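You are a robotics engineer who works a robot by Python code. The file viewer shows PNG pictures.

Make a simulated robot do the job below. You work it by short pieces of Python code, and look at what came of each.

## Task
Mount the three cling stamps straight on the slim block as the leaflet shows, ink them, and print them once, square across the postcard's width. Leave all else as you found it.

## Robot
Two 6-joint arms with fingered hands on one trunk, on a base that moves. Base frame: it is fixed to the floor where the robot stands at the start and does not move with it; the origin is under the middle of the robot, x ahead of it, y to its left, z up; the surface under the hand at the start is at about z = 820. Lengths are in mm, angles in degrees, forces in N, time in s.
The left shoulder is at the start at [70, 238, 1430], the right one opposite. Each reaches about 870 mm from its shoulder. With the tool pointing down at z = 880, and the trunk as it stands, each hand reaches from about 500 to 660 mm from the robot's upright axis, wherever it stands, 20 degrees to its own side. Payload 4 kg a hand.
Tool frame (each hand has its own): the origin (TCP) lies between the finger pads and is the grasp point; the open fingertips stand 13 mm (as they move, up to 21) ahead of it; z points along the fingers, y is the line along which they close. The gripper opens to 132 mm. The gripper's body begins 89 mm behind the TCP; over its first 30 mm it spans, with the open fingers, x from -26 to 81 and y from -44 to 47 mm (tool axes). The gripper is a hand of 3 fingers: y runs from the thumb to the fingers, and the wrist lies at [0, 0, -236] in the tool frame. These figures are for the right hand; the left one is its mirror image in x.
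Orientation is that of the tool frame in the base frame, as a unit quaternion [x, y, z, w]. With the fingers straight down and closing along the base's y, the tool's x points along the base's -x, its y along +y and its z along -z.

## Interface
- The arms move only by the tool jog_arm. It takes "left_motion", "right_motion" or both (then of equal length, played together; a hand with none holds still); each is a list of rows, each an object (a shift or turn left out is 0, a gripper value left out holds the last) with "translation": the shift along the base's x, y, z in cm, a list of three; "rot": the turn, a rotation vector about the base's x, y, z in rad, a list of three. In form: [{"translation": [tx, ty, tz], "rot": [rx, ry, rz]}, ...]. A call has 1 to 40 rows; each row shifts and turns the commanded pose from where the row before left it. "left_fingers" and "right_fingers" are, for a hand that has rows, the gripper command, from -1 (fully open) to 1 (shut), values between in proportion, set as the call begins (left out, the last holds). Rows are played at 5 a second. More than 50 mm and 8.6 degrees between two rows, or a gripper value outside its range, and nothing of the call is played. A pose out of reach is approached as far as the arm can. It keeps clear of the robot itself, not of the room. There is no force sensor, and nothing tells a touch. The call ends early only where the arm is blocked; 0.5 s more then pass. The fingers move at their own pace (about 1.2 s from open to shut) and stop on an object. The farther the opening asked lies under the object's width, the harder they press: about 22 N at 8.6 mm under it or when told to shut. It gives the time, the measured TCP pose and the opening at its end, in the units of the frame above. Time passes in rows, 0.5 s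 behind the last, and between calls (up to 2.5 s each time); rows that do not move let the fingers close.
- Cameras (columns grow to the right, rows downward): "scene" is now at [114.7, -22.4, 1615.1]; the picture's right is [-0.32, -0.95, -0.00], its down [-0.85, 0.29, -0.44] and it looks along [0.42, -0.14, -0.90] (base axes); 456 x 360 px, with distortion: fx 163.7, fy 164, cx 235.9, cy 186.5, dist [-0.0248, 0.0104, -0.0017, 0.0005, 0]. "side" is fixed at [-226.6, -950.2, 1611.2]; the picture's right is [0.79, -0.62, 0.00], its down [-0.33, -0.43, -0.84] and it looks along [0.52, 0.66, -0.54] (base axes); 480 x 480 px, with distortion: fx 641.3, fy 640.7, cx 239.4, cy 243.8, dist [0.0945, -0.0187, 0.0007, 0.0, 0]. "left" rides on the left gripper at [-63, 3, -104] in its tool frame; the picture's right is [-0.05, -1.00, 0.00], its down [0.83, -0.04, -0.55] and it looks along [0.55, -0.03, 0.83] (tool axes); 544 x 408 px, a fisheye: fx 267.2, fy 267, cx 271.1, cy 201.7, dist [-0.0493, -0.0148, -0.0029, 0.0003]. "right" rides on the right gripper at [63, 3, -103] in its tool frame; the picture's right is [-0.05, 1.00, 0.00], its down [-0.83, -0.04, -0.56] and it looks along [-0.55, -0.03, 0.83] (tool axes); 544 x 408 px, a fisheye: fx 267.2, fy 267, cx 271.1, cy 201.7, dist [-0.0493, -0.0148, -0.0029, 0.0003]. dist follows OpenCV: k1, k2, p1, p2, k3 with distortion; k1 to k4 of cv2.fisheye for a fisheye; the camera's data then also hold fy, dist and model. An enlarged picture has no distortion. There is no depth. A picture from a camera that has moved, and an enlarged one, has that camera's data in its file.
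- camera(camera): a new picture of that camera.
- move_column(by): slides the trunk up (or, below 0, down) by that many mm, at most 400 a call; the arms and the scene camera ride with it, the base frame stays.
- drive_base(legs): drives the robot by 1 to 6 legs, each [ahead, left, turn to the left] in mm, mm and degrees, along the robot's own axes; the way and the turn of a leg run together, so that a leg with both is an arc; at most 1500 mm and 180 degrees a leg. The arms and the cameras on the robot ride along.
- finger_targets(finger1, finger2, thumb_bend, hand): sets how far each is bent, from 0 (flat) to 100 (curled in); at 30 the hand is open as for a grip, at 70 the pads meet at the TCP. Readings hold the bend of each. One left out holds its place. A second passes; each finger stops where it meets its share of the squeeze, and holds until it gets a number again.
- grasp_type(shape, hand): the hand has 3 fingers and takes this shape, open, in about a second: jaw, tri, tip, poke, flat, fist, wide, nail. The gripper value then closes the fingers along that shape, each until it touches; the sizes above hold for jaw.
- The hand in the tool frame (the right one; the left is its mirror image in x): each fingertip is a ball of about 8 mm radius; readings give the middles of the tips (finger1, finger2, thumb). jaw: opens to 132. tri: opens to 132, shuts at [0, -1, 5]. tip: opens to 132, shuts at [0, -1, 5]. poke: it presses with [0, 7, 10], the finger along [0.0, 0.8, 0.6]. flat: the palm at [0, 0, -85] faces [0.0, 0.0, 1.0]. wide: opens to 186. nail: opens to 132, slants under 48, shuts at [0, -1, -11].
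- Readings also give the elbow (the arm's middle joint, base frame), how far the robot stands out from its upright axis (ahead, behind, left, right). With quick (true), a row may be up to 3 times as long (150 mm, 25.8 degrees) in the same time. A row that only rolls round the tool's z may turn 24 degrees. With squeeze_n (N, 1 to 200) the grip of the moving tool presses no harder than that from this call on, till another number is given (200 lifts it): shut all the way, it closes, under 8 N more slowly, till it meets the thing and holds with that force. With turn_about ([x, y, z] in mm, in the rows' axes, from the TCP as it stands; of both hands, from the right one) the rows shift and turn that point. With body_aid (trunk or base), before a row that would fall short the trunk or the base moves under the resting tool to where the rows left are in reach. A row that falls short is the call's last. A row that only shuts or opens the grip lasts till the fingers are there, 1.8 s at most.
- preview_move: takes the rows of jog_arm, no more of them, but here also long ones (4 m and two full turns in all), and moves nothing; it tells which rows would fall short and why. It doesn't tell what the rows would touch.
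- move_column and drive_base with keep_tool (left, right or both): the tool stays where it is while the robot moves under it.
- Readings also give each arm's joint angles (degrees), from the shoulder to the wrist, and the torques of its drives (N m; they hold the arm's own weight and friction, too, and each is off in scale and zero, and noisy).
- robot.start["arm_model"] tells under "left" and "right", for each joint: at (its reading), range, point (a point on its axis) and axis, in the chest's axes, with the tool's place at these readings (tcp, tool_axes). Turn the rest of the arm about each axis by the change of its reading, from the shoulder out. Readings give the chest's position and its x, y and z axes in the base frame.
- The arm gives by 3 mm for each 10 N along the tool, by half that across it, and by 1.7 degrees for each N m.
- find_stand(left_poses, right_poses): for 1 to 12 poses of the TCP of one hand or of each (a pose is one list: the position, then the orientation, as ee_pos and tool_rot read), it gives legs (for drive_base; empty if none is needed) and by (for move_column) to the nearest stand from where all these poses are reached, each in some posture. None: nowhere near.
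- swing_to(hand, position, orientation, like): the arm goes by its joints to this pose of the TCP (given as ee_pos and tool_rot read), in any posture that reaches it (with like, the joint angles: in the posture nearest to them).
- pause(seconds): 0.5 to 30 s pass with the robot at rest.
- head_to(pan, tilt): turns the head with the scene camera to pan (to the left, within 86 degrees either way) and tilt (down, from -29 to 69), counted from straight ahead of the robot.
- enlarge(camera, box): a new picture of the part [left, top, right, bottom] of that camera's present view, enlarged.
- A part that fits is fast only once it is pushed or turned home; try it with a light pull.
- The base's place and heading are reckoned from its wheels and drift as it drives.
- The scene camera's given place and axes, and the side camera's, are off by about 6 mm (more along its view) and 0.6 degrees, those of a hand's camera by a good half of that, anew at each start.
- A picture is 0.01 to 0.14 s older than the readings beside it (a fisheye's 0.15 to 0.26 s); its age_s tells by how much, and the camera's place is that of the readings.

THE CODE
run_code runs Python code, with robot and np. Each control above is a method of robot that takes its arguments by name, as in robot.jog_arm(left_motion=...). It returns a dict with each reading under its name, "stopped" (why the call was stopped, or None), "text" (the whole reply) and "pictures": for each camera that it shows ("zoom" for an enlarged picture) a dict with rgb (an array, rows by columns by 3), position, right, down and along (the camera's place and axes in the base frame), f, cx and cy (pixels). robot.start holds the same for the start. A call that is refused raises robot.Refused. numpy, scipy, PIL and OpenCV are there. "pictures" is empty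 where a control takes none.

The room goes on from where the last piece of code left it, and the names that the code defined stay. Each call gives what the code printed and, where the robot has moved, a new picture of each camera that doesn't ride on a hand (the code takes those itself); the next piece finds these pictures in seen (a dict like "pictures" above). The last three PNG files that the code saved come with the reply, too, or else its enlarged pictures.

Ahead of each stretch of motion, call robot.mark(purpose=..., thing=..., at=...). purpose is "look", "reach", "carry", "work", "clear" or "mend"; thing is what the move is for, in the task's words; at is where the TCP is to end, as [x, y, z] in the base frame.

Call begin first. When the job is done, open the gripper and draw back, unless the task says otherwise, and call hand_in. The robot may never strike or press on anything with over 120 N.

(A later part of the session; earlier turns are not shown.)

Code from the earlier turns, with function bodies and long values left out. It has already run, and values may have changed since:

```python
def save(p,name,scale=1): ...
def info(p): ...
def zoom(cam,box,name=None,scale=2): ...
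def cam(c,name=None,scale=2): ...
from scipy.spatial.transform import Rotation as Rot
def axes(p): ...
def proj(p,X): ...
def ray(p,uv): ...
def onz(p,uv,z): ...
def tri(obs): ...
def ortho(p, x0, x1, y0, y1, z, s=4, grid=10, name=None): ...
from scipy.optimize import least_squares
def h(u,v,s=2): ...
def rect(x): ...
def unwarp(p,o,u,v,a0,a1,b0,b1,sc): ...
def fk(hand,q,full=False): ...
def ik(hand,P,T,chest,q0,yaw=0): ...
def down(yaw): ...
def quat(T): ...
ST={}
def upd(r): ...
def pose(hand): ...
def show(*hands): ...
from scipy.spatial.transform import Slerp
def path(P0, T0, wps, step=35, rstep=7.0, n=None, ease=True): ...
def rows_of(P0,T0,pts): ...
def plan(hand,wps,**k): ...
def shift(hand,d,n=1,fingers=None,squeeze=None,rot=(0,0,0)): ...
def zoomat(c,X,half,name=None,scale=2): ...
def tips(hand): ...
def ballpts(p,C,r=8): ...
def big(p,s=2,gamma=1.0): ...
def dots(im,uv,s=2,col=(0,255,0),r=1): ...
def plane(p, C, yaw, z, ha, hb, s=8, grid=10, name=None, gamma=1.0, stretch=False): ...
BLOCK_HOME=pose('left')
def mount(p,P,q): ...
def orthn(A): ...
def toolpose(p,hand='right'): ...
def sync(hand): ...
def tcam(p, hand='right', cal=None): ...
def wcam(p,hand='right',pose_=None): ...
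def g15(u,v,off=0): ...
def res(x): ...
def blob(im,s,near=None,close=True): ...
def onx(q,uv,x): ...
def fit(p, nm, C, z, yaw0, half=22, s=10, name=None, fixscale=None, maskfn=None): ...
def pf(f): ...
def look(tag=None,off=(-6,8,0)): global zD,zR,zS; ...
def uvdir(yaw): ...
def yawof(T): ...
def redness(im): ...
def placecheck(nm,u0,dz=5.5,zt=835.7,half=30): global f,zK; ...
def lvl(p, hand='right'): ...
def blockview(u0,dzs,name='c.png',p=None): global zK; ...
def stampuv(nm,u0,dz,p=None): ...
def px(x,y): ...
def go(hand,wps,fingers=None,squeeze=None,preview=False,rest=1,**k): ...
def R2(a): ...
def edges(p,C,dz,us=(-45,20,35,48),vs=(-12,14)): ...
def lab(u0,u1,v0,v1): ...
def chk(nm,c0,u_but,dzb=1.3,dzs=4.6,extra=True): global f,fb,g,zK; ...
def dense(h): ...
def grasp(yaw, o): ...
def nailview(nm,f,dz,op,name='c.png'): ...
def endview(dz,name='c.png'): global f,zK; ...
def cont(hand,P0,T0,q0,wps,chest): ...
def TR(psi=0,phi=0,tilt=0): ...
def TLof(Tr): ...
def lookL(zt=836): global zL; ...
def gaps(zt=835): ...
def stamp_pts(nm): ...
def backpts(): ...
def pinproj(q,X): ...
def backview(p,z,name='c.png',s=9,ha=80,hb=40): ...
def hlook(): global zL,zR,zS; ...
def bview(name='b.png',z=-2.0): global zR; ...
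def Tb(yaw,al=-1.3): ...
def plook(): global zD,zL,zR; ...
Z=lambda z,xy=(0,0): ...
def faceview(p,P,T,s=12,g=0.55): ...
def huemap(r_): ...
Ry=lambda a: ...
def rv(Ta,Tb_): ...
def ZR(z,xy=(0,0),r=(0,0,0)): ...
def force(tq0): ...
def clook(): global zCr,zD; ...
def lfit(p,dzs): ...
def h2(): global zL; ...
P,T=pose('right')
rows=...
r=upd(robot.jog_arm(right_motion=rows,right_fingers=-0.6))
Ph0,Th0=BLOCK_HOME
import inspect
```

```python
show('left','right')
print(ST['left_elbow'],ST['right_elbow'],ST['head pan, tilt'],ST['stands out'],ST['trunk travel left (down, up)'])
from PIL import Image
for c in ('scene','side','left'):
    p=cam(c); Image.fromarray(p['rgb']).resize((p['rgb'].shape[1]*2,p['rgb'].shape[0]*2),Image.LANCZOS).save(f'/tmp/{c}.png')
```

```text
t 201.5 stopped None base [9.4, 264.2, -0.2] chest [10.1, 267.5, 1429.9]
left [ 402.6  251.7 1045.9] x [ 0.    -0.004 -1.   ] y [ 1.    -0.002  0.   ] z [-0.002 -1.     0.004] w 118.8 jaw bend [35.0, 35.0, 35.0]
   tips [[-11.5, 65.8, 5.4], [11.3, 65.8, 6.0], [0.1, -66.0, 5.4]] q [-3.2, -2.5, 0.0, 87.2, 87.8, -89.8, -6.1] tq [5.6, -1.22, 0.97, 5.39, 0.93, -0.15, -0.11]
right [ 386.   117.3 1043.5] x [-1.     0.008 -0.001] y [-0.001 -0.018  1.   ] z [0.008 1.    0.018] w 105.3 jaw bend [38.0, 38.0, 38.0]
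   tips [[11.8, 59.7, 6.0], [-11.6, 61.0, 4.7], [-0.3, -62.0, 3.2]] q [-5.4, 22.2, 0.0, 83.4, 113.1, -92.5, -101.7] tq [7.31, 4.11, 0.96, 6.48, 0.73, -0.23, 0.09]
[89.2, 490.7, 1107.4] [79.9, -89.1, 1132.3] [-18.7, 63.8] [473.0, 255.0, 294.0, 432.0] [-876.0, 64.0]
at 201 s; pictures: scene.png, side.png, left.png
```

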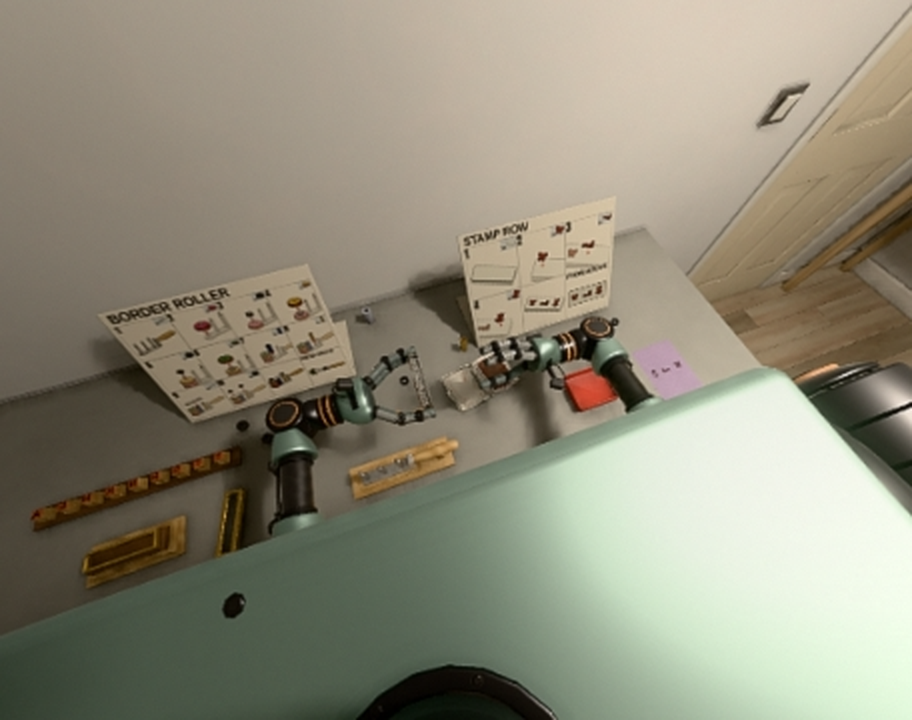

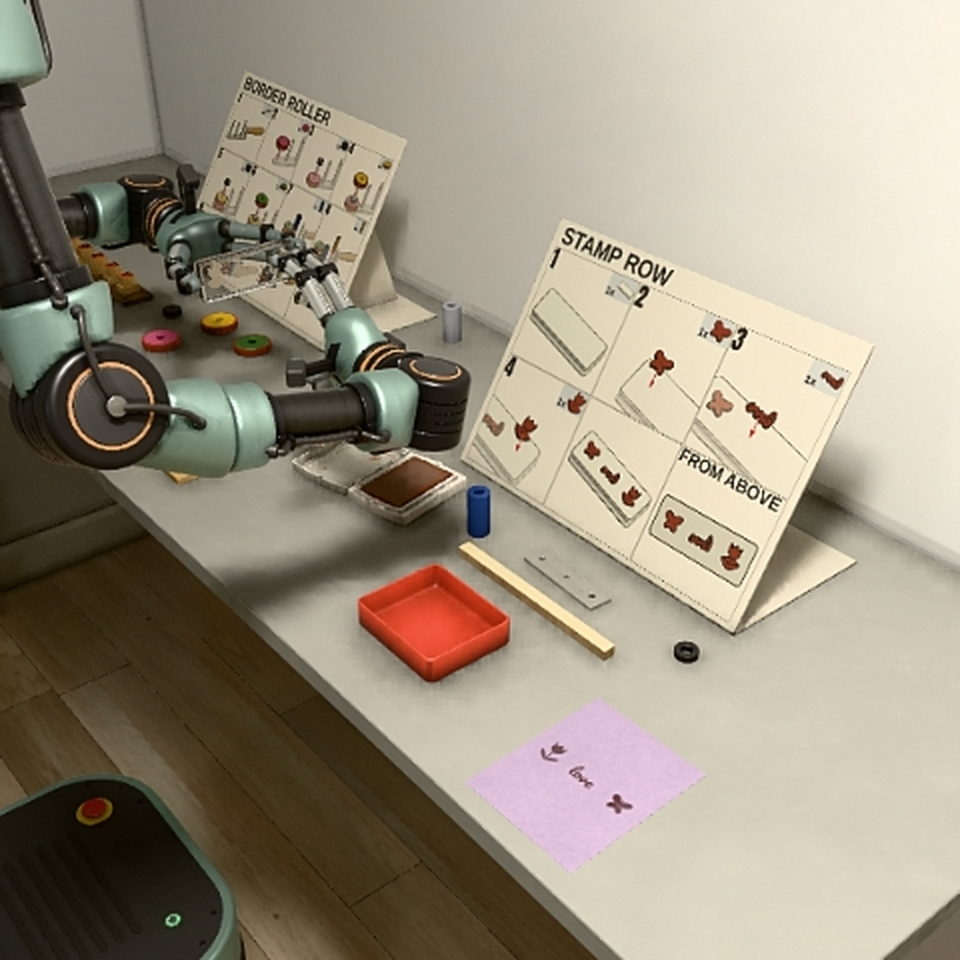

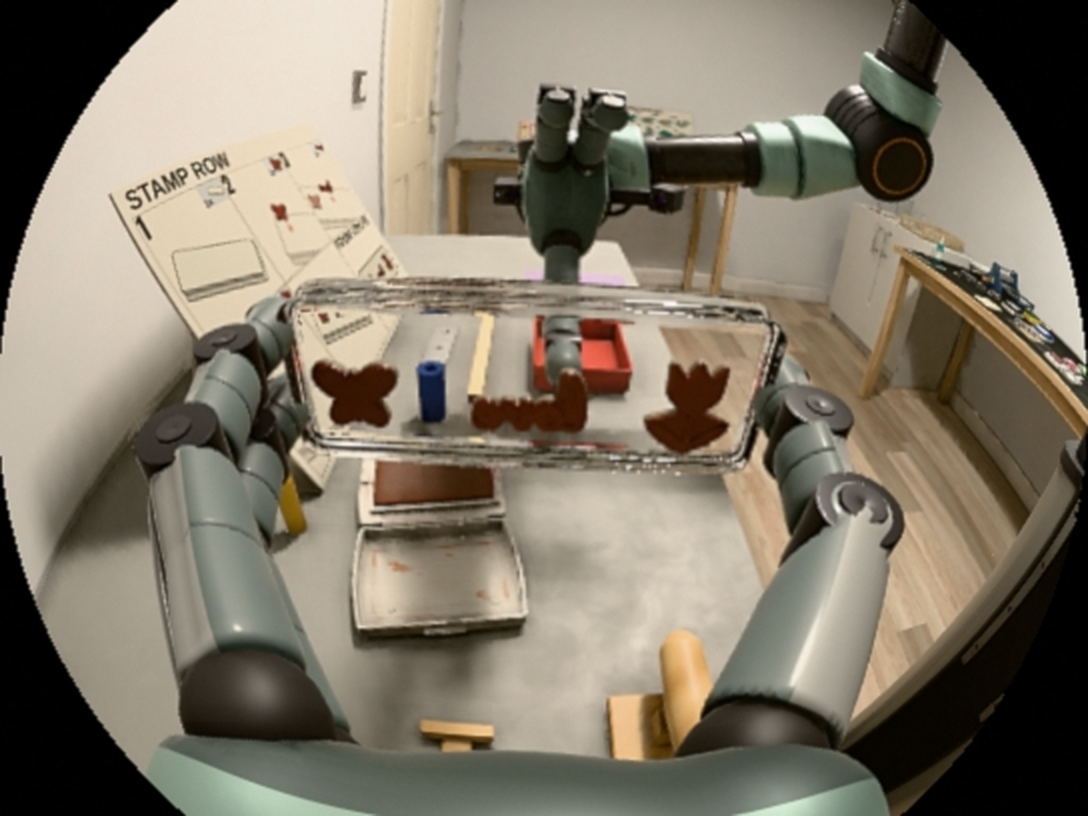

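```python
P0,T0=pose('left'); b0=np.array(ST['robot x, y, heading'][:2])
Th=down(-20.3)
for bxy in [(96,-15),(96,20),(96,60),(96,-50)]:
  for cz in (1380,1350):
    d=np.r_[np.array(bxy)-b0,cz-1429.9]
    Ps=P0+d; chest=np.array(ST['chest position'])+d
    Tm=Slerp([0,1],Rot.from_matrix([T0,Th]))(0.75).as_matrix()
    pts=path(Ps,T0,[([545,200,925],Tm),([660,203,880],Th),([705.9,201.1,865],Th),([705.9,201.1,835],Th)])
    q=np.array(ST['left_joint angles']); worst=0; mm=99; dq=0
    for p,t in pts:
        q2,e,m=ik('left',p,t,chest,q); dq=max(dq,np.abs(q2-q).max()); q=q2; worst=max(worst,e); mm=min(mm,m)
    print(bxy,cz,len(pts),'err',round(worst,1),'margin',round(mm,1),'dq',round(dq,1),np.round(q))
```

```text
(96, -15) 1380 20 err 0.0 margin 14.6 dq 17.3 [ 43.  -3.   0.  35.  -2. -78.  72.]
(96, -15) 1350 20 err 0.0 margin 9.4 dq 15.6 [ 40.  -3.   0.  45.  -2. -86.  72.]
(96, 20) 1380 20 err 0.0 margin 14.6 dq 17.7 [ 44.  -6.   0.  33.  -4. -77.  75.]
(96, 20) 1350 20 err 0.0 margin 9.2 dq 15.9 [ 41.  -6.   0.  44.  -5. -85.  74.]
(96, 60) 1380 20 err 0.0 margin 11.4 dq 18.7 [ 46.  -9.   0.  27.  -7. -74.  78.]
(96, 60) 1350 20 err 0.0 margin 9.4 dq 16.5 [ 43. -10.   0.  40.  -7. -83.  77.]
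(96, -50) 1380 20 err 0.0 margin 15.3 dq 17.2 [ 43.   1.   0.  35.   1. -78.  69.]
(96, -50) 1350 20 err 0.0 margin 10.2 dq 15.5 [ 40.   1.   0.  45.   1. -86.  69.]
at 201 s; pictures: none, as the robot has not moved
```

```python
ps=cam('side'); pc=cam('scene')
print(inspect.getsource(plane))
def tri2(a,ua,b,ub):
    A=np.array(a['position'],float);B=np.array(b['position'],float)
    da=np.ravel(plane(a,ua,0))-A; db=np.ravel(plane(b,ub,0))-B
    s=np.linalg.lstsq(np.c_[da,-db],B-A,rcond=None)[0]
    return np.round((A+s[0]*da+B+s[1]*db)/2),round(float(np.linalg.norm(A+s[0]*da-B-s[1]*db)),1)
print('TL',tri2(ps,(281,110),pc,(229,116.5)))
print('TR',tri2(ps,(436.5,173),pc,(308,98.5)))
print('BL',plane(ps,(230.5,230.5),820.5),'BR',plane(ps,(367.5,315),820.5))
```

```text
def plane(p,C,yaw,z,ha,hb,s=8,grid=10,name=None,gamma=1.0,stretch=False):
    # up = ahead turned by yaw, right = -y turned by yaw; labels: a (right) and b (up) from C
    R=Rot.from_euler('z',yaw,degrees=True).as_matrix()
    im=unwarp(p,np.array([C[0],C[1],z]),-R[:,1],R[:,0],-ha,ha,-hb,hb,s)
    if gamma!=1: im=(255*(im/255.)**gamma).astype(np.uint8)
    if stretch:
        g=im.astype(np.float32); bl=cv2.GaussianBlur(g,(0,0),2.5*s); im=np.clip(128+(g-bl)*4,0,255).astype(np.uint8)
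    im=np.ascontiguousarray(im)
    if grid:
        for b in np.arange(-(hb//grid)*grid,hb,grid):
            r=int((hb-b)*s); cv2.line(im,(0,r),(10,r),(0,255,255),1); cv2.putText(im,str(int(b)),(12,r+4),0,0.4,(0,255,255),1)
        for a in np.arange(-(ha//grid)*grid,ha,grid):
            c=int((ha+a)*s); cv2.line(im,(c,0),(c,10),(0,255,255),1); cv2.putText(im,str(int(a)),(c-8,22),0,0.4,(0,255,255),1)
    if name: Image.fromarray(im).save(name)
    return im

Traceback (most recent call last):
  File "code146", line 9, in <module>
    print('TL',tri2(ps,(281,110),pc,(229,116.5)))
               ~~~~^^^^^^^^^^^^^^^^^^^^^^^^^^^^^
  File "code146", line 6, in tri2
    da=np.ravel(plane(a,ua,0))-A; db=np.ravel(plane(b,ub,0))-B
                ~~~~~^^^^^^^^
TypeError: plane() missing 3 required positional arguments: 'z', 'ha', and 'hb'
at 201 s; pictures: none, as the robot has not moved
```

```python
def tri2(a,ua,b,ub,x0=(650,0,1050)):
    s=least_squares(lambda X:np.r_[proj(a,X)[0]-ua,proj(b,X)[0]-ub],np.array(x0,float))
    return np.round(s.x),np.round(s.fun,1)
def onz(a,u,z):
    s=least_squares(lambda X:proj(a,[X[0],X[1],z])[0]-u,np.array([500.,0]))
    return np.round(s.x)
print('TL',tri2(ps,(281,110),pc,(229,116.5)))
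print('TR',tri2(ps,(436.5,173),pc,(308,98.5)))
print('BL',onz(ps,(230.5,230.5),820.5),'BR',onz(ps,(367.5,315),820.5))
```

```text
TL (array([ 703.,   80., 1083.]), array([ 0.8, -1. ,  0.1,  2.5]))
TR (array([ 713., -335., 1082.]), array([ 0. , -0.1,  0. ,  0.2]))
BL [553.  77.] BR [ 571. -336.]
at 201 s; pictures: none, as the robot has not moved
```

```python
robot.mark(purpose="carry",thing="slim block",at=[705.9,201.1,835])
bx,by,bh=ST['robot x, y, heading']
d=R2(-bh)@(np.array([96.,10.])-[bx,by])
r=upd(robot.drive_base(legs=[[float(d[0]),float(d[1]),float(-bh)]])); show('left','right')
if not r['stopped']:
    r=upd(robot.move_column(by=-50)); show('left','right')
    P0,T0=pose('left')
    Tm=Slerp([0,1],Rot.from_matrix([T0,Th]))(0.75).as_matrix()
    WP=[([540,195,955],Tm),([670,203,895],Th),([705.9,201.1,862],Th)]
    go('left',WP,preview=True)
```

```text
t 203.9 stopped None base [96.8, 12.2, -0.3] chest [98.0, 10.5, 1429.3]
left [ 490.9   -6.2 1045.4] x [-0.001 -0.003 -1.   ] y [ 1.    -0.001 -0.001] z [-0.001 -1.     0.003] w 118.8 jaw bend [35.0, 35.0, 35.0]
   tips [[-11.5, 65.8, 5.4], [11.3, 65.8, 6.0], [0.1, -66.0, 5.4]] q [-3.2, -2.5, 0.0, 87.2, 87.8, -89.8, -6.1] tq [4.95, -1.7, 1.11, 5.85, 0.89, -0.27, 0.02]
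right [ 471.7 -138.9 1044.1] x [-1.     0.007  0.001] y [ 0.001 -0.02   1.   ] z [0.007 1.    0.02 ] w 105.3 jaw bend [38.0, 38.0, 38.0]
   tips [[11.8, 59.7, 6.0], [-11.6, 61.0, 4.7], [-0.3, -62.0, 3.2]] q [-5.2, 22.1, 0.0, 83.2, 113.0, -92.6, -101.7] tq [6.04, 4.4, 0.8, 7.3, 0.89, -0.07, 0.07]
t 205.1 stopped None base [96.8, 12.1, -0.3] chest [97.2, 12.4, 1379.4]
left [488.8  -4.7 996.2] x [-0.    -0.004 -1.   ] y [ 1.    -0.004  0.   ] z [-0.004 -1.     0.004] w 118.8 jaw bend [35.0, 35.0, 35.0]
   tips [[-11.5, 65.8, 5.4], [11.3, 65.8, 6.0], [0.1, -66.0, 5.4]] q [-3.1, -2.5, 0.0, 87.0, 87.8, -89.8, -6.2] tq [5.33, -1.17, 1.15, 5.38, 0.89, -0.16, -0.13]
right [ 472.6 -137.7  995.2] x [-1.     0.006  0.   ] y [-0.    -0.017  1.   ] z [0.006 1.    0.017] w 105.3 jaw bend [38.0, 38.0, 38.0]
   tips [[11.8, 59.7, 6.0], [-11.6, 61.0, 4.7], [-0.3, -62.0, 3.2]] q [-5.1, 22.0, 0.0, 82.9, 112.9, -92.7, -101.8] tq [7.49, 3.67, 0.59, 6.75, 0.72, -0.26, 0.03]
20 rows: every row is in reach
left fingertips at the last pose, as now bent (base frame): [[741.0, 260.0, 856.0], [718.0, 268.0, 856.0], [683.0, 140.0, 857.0]]
at 205 s; pictures: scene, side
```

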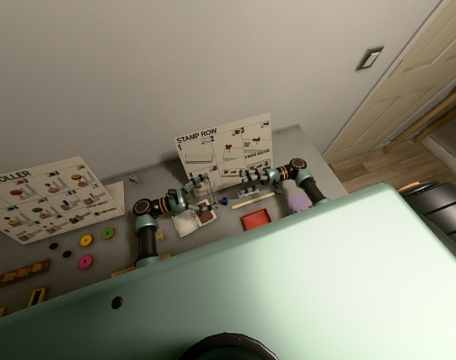

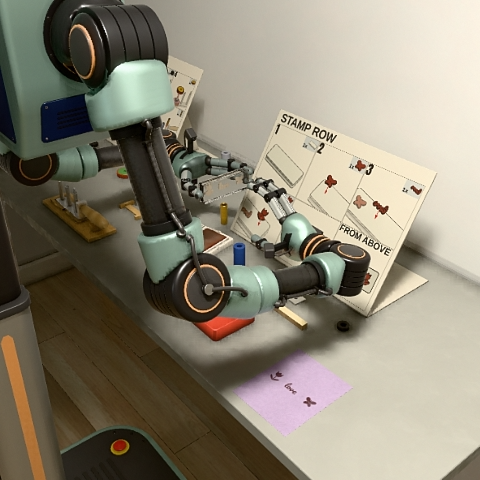

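```python
WP=[([540,195,955],Tm),([670,203,895],Th),([705.9,201.1,852],Th)]
go('left',WP,rest=2)
p=cam('left','/tmp/l.png')
zoomat('side',[705.9,201.1,840],45,'/tmp/s.png')
zoomat('scene',[705.9,201.1,840],40,'/tmp/c.png')
```

```text
t 210.5 stopped None base [96.8, 12.1, -0.3] chest [97.8, 11.9, 1379.7]
left [706.9 203.  851.8] x [-0.937  0.35  -0.004] y [0.35  0.937 0.001] z [ 0.004 -0.001 -1.   ] w 118.7 jaw bend [35.0, 35.0, 35.0]
   tips [[-11.5, 65.8, 5.4], [11.3, 65.8, 6.0], [-0.5, -65.7, 4.9]] q [40.2, -4.4, 0.0, 43.1, -3.4, -83.0, 73.0] tq [15.18, -0.46, 1.08, 5.33, -0.13, -0.13, -0.11]
at 211 s; pictures: scene, side, l.png, s.png, c.png
```

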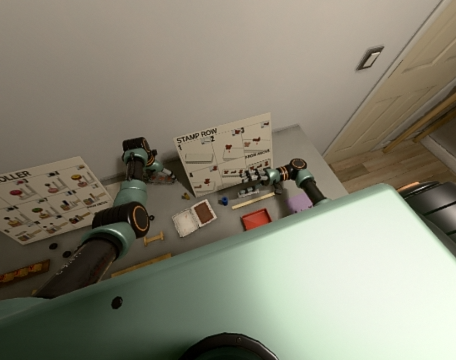

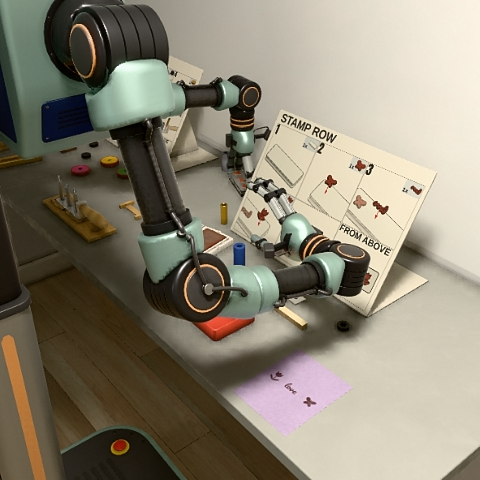

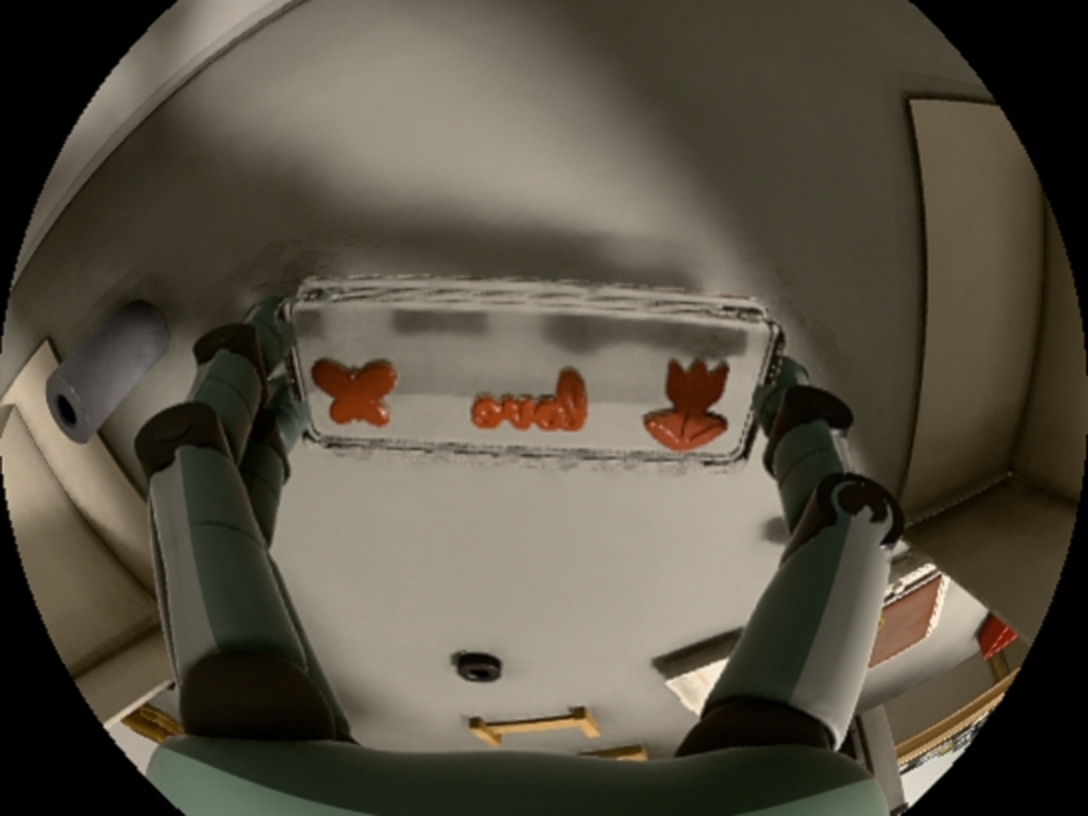

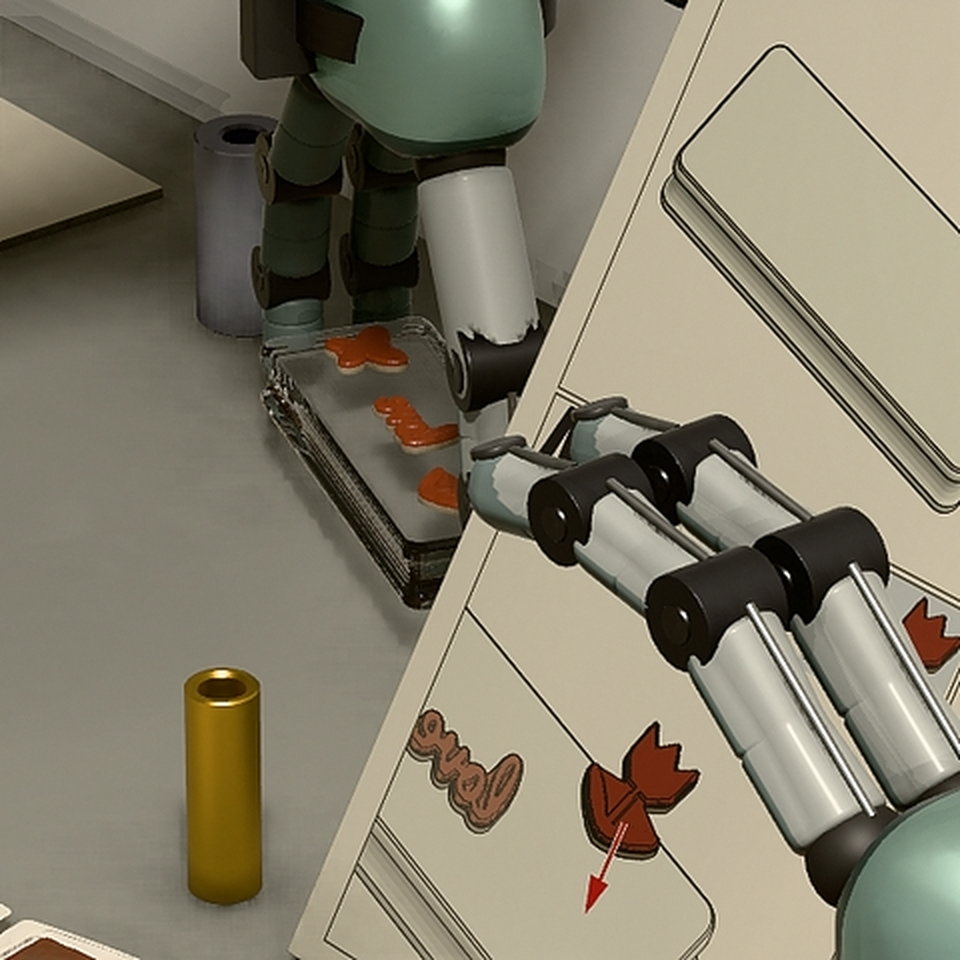

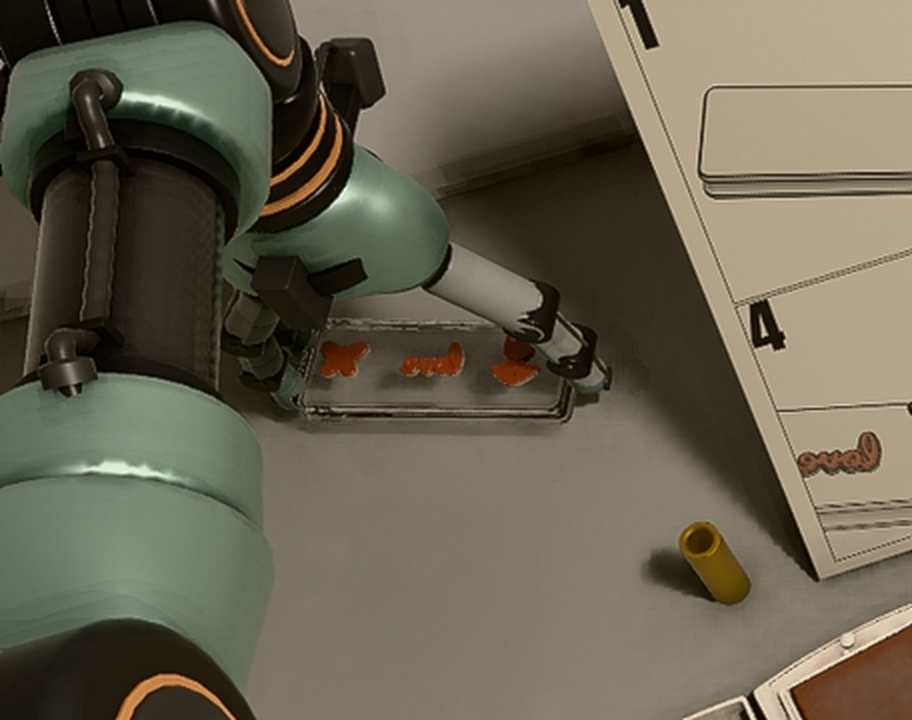

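```python
rows=[Z(-7,(-1,-1.5)),Z(-5.5),Z(-3),Z(-1.8),Z(0),Z(0)]
r=upd(robot.jog_arm(left_motion=rows)); show('left')
p=cam('left','/tmp/l.png')
zoomat('side',[705.9,201.1,830],35,'/tmp/s.png')
zoomat('scene',[705.9,201.1,830],28,'/tmp/c.png')
```

```text
t 211.8 stopped None base [96.8, 12.1, -0.3] chest [97.5, 11.8, 1379.8]
left [706.3 201.6 834.5] x [-0.937  0.35  -0.006] y [0.35  0.937 0.003] z [ 0.006  0.001 -1.   ] w 118.6 jaw bend [35.0, 35.0, 35.0]
   tips [[-11.5, 65.8, 5.4], [11.3, 65.8, 6.0], [-0.5, -65.7, 4.9]] q [41.3, -4.5, 0.0, 38.0, -3.5, -79.0, 73.4] tq [14.86, -1.0, 1.22, 5.28, -0.25, 0.12, -0.05]
at 212 s; pictures: scene, side, l.png, s.png, c.png
```

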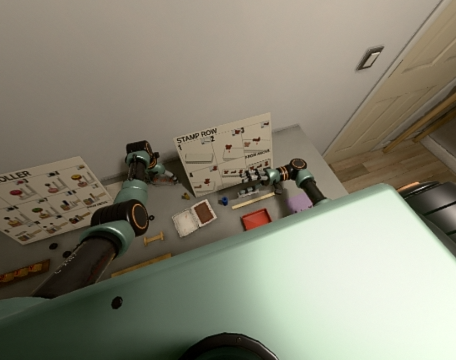

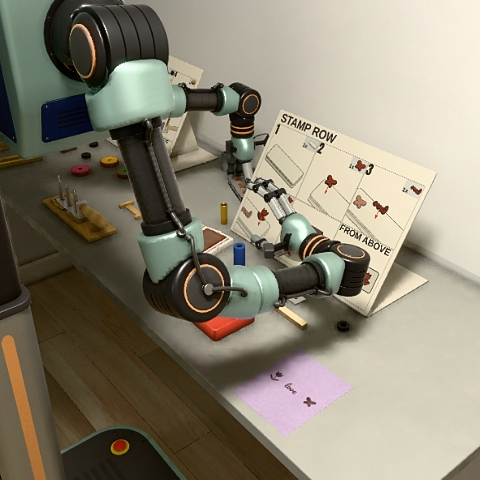

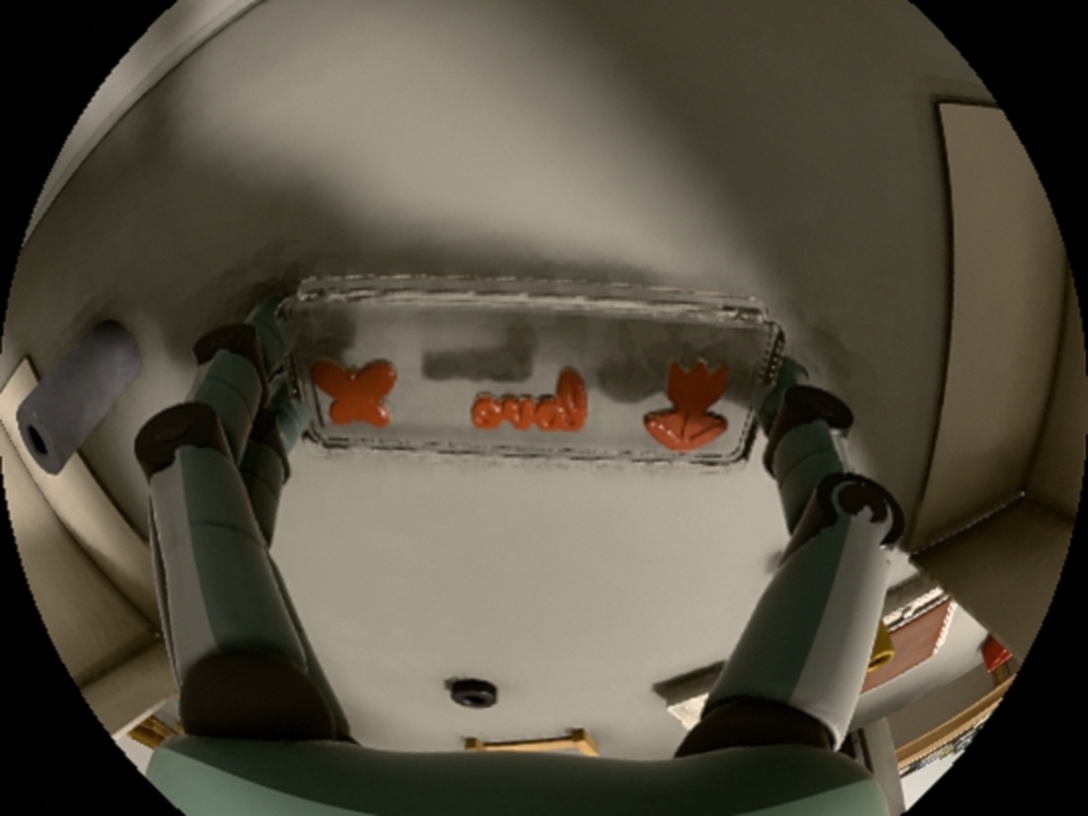

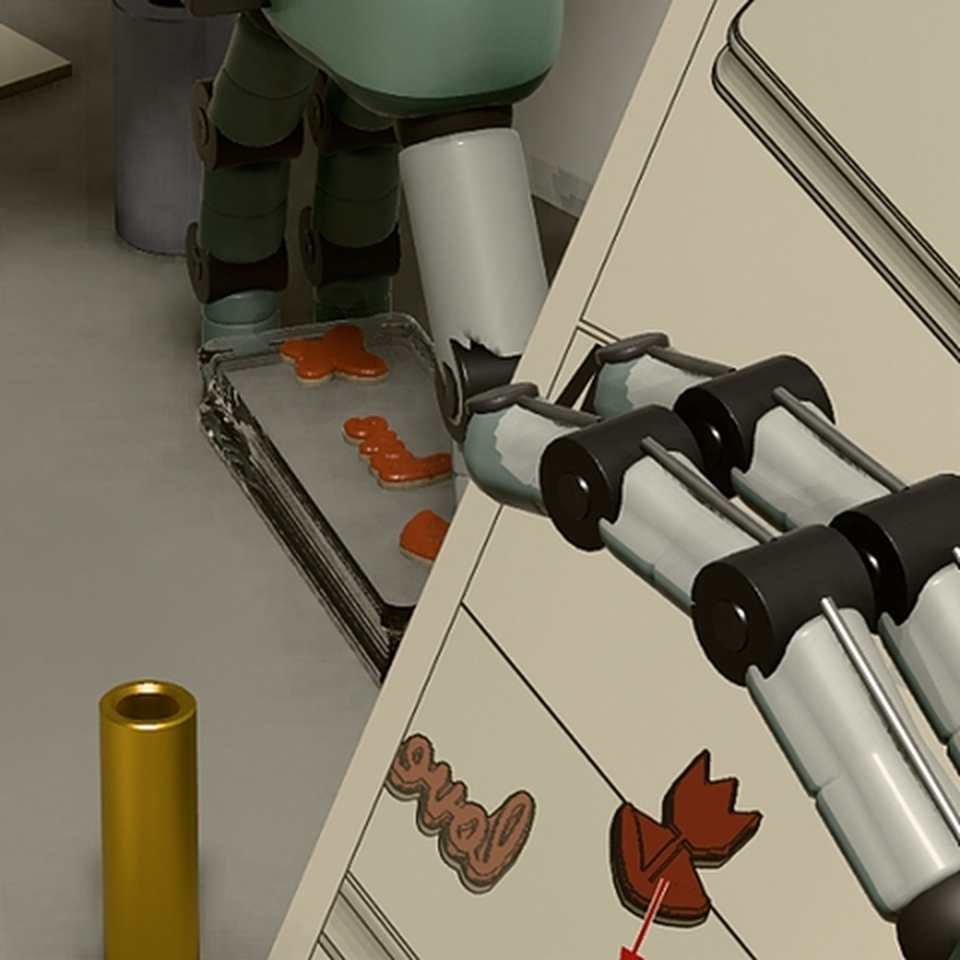

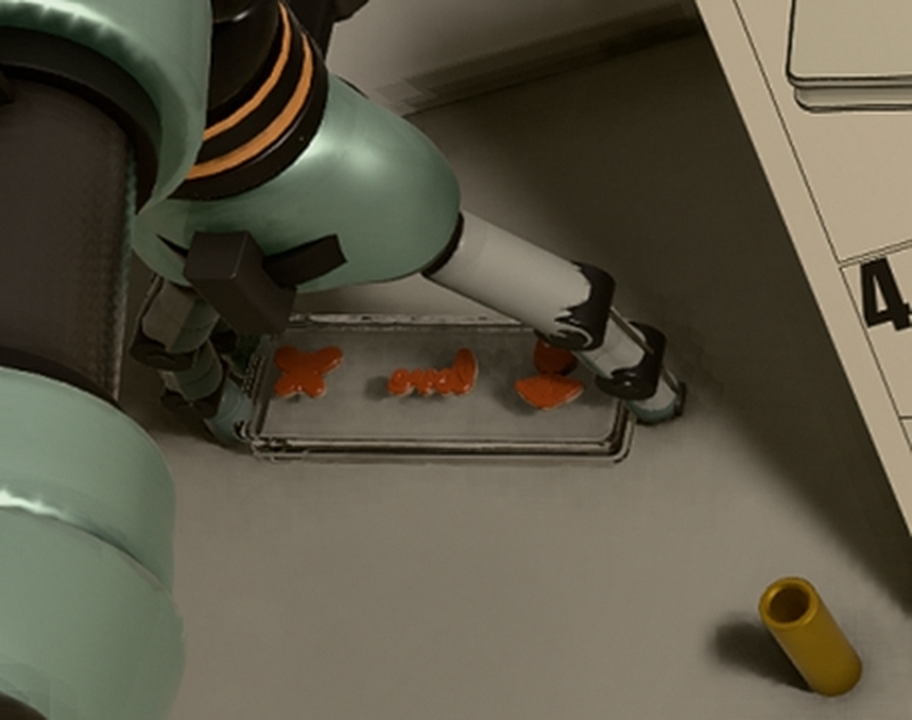

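```python
p_before=p
r=upd(robot.jog_arm(left_motion=[Z(-1.3),Z(0)])); show('left')
p=cam('left','/tmp/l.png')
for i in range(3): 
    pass
print(toolpose(p,'left')[0])
```

```text
t 212.5 stopped None base [96.8, 12.1, -0.3] chest [97.1, 11.7, 1380.7]
left [705.3 200.7 833.7] x [-0.937  0.35  -0.005] y [0.35  0.937 0.005] z [ 0.007  0.003 -1.   ] w 118.6 jaw bend [35.0, 35.0, 35.0]
   tips [[-11.5, 65.8, 5.4], [11.3, 65.8, 6.0], [-0.5, -65.7, 4.9]] q [41.2, -4.6, 0.0, 38.0, -3.7, -78.8, 73.4] tq [13.49, -1.22, 1.0, 4.28, -0.11, -0.12, -0.11]
[706.61554918 200.70958377 834.85393703]
at 212 s; pictures: scene, side, l.png
```

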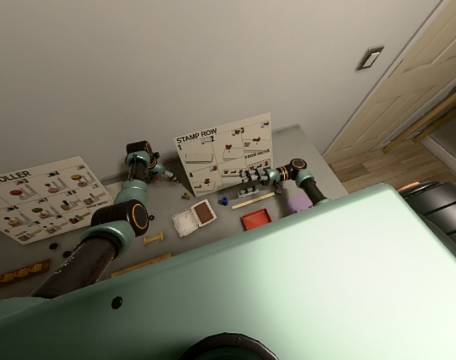

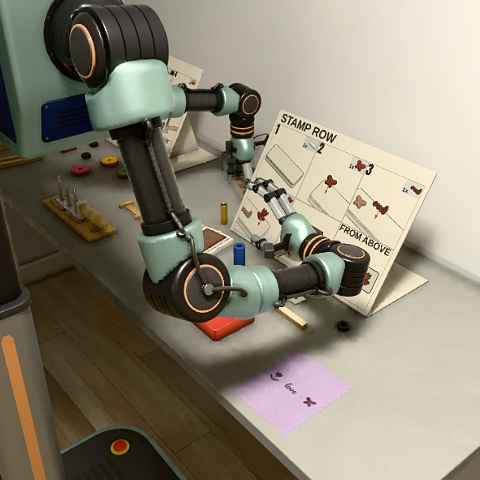

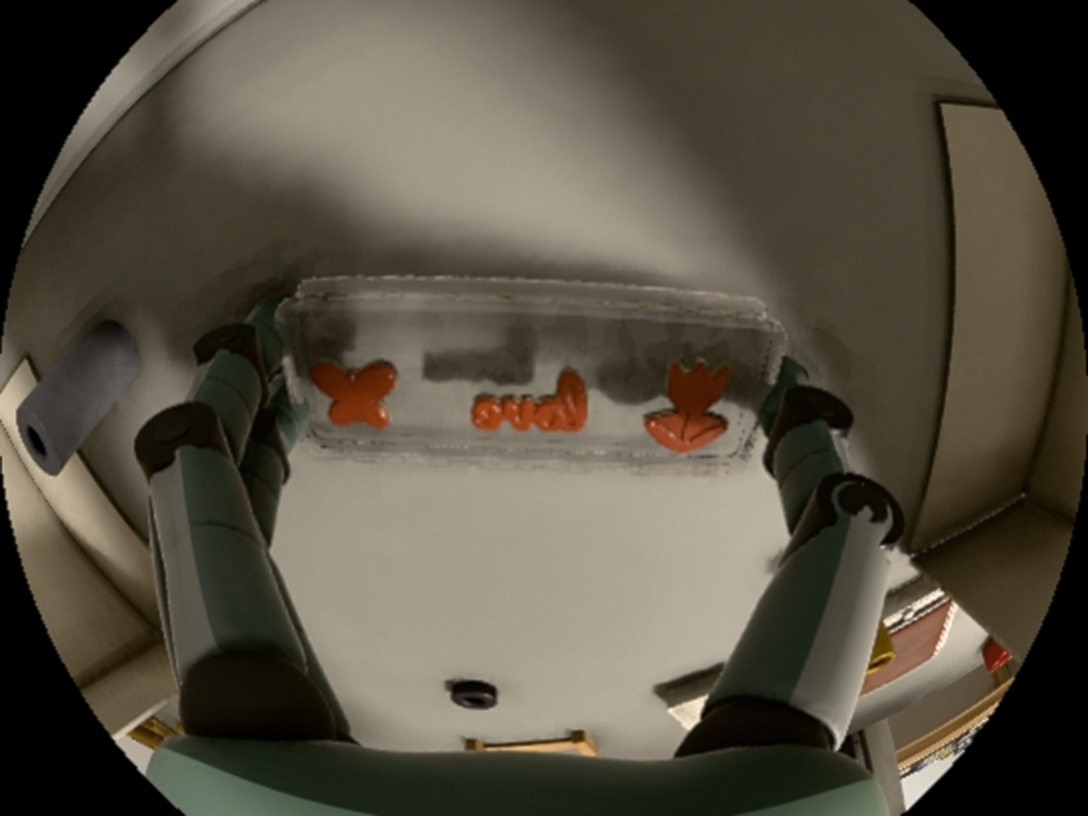

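```python
P0,T0=pose('left')
Tend=Rot.from_euler('y',-15,degrees=True).as_matrix()@T0
WP=[(P0+[0,0,45],T0),(P0+[-25,10,100],T0),([590,250,985],Tend)]
pre=[Z(0),Z(0),Z(0),Z(3),Z(6)]
rows=pre+rows_of(P0+[0,0,9],T0,path(P0+[0,0,9],T0,WP))+[Z(0)]
pv=robot.preview_move(left_motion=rows); print(pv['text'])
if 'every row is in reach' in pv['text']:
    robot.mark(purpose="clear",thing="slim block",at=[590,250,985])
    r=upd(robot.jog_arm(left_motion=rows,left_fingers=-1)); show('left','right')
    p=cam('left','/tmp/l.png')
    zoomat('side',[705.9,201.1,830],35,'/tmp/s.png')
    zoomat('scene',[705.9,201.1,830],28,'/tmp/c.png')
```

```text
every row is in reach
left fingertips at the last pose, as now bent (base frame): [[625.0, 308.0, 987.0], [603.0, 316.0, 981.0], [570.0, 189.0, 973.0]]
t 216.6 stopped None base [96.8, 12.1, -0.3] chest [97.0, 11.9, 1380.6]
left [592.1 250.5 985.9] x [-0.906  0.351 -0.236] y [0.34  0.936 0.089] z [ 0.252  0.001 -0.968] w 131.2 jaw bend [30.0, 30.0, 31.0]
   tips [[-12.1, 74.0, 5.8], [12.0, 74.1, 5.6], [-0.8, -74.7, 3.2]] q [9.5, 0.6, 0.0, 113.3, 0.6, -108.0, 70.0] tq [8.47, -0.03, 0.96, 4.95, -0.3, 0.14, -0.17]
right [ 472.8 -137.5  995.3] x [-1.     0.006  0.   ] y [-0.    -0.017  1.   ] z [0.006 1.    0.017] w 105.3 jaw bend [38.0, 38.0, 38.0]
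   tips [[11.8, 59.7, 6.0], [-11.6, 61.0, 4.7], [-0.3, -62.0, 3.2]] q [-5.2, 22.1, 0.0, 83.0, 112.9, -92.7, -101.8] tq [5.85, 4.44, 1.11, 7.59, 0.89, -0.13, 0.08]
at 217 s; pictures: scene, side, l.png, s.png, c.png
```

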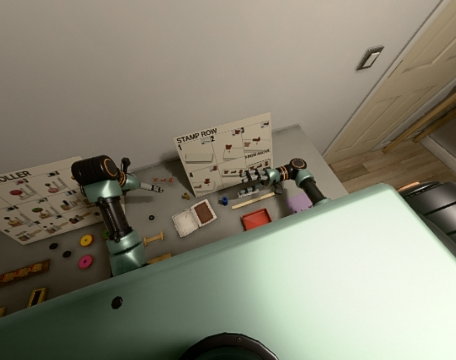

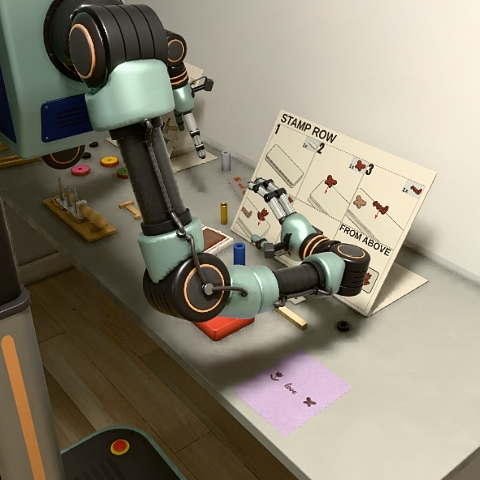

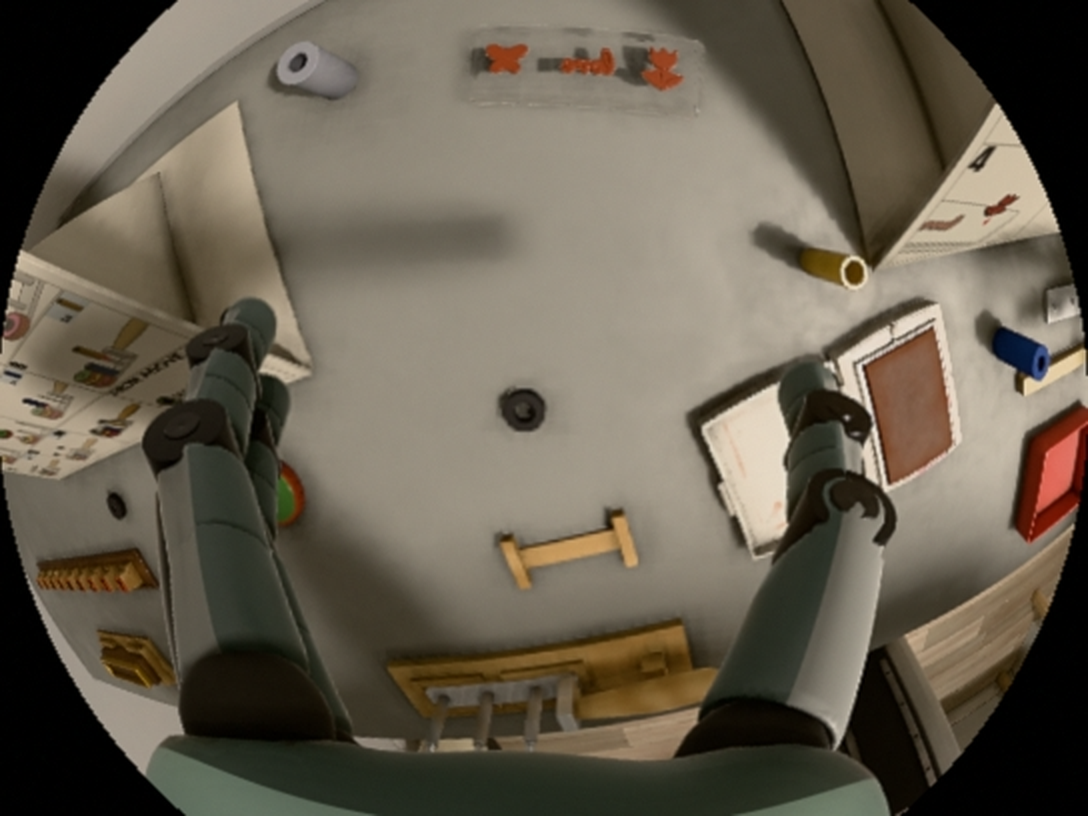

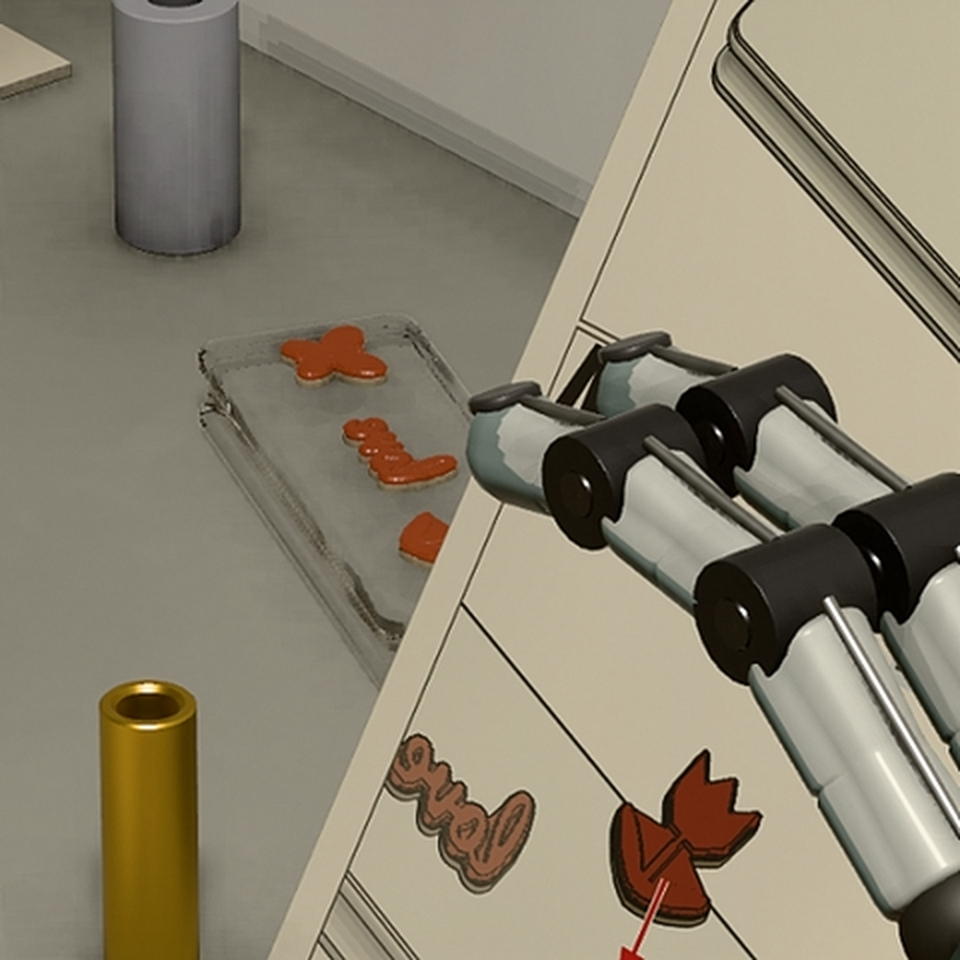

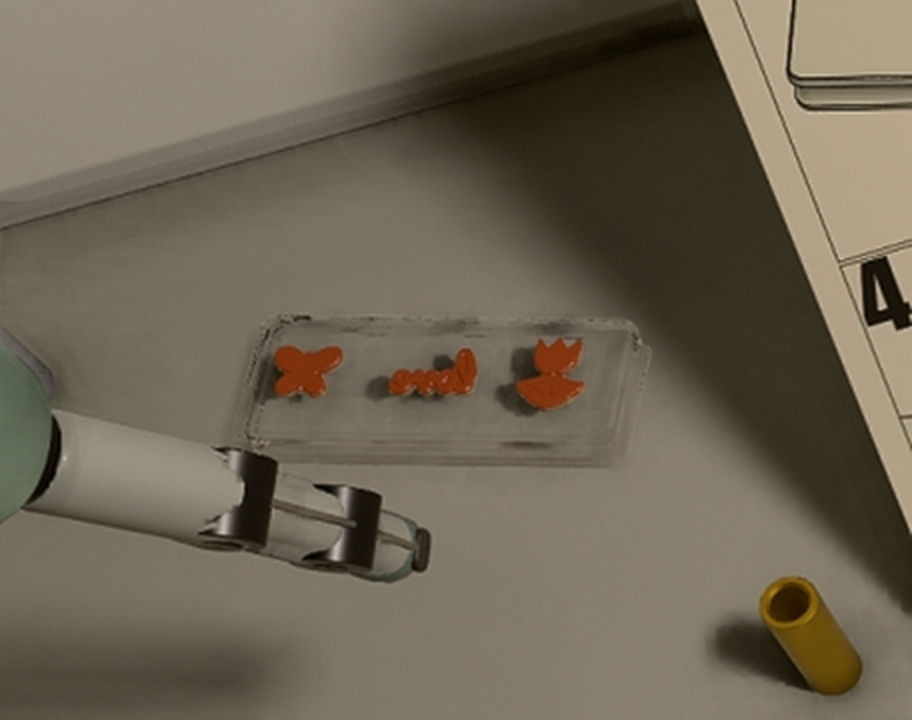

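```python
a=big(robot.start['pictures']['side'],2); b=big(cam('side'),2)
Image.fromarray(np.hstack([a,b])).save('/tmp/cmp.png')
zoom('side',[222,335,366,445],'/tmp/card.png',2)
zoom('scene',[120,110,340,270],'/tmp/sc.png',2)
```

```text
at 217 s; pictures: cmp.png, card.png, sc.png
```

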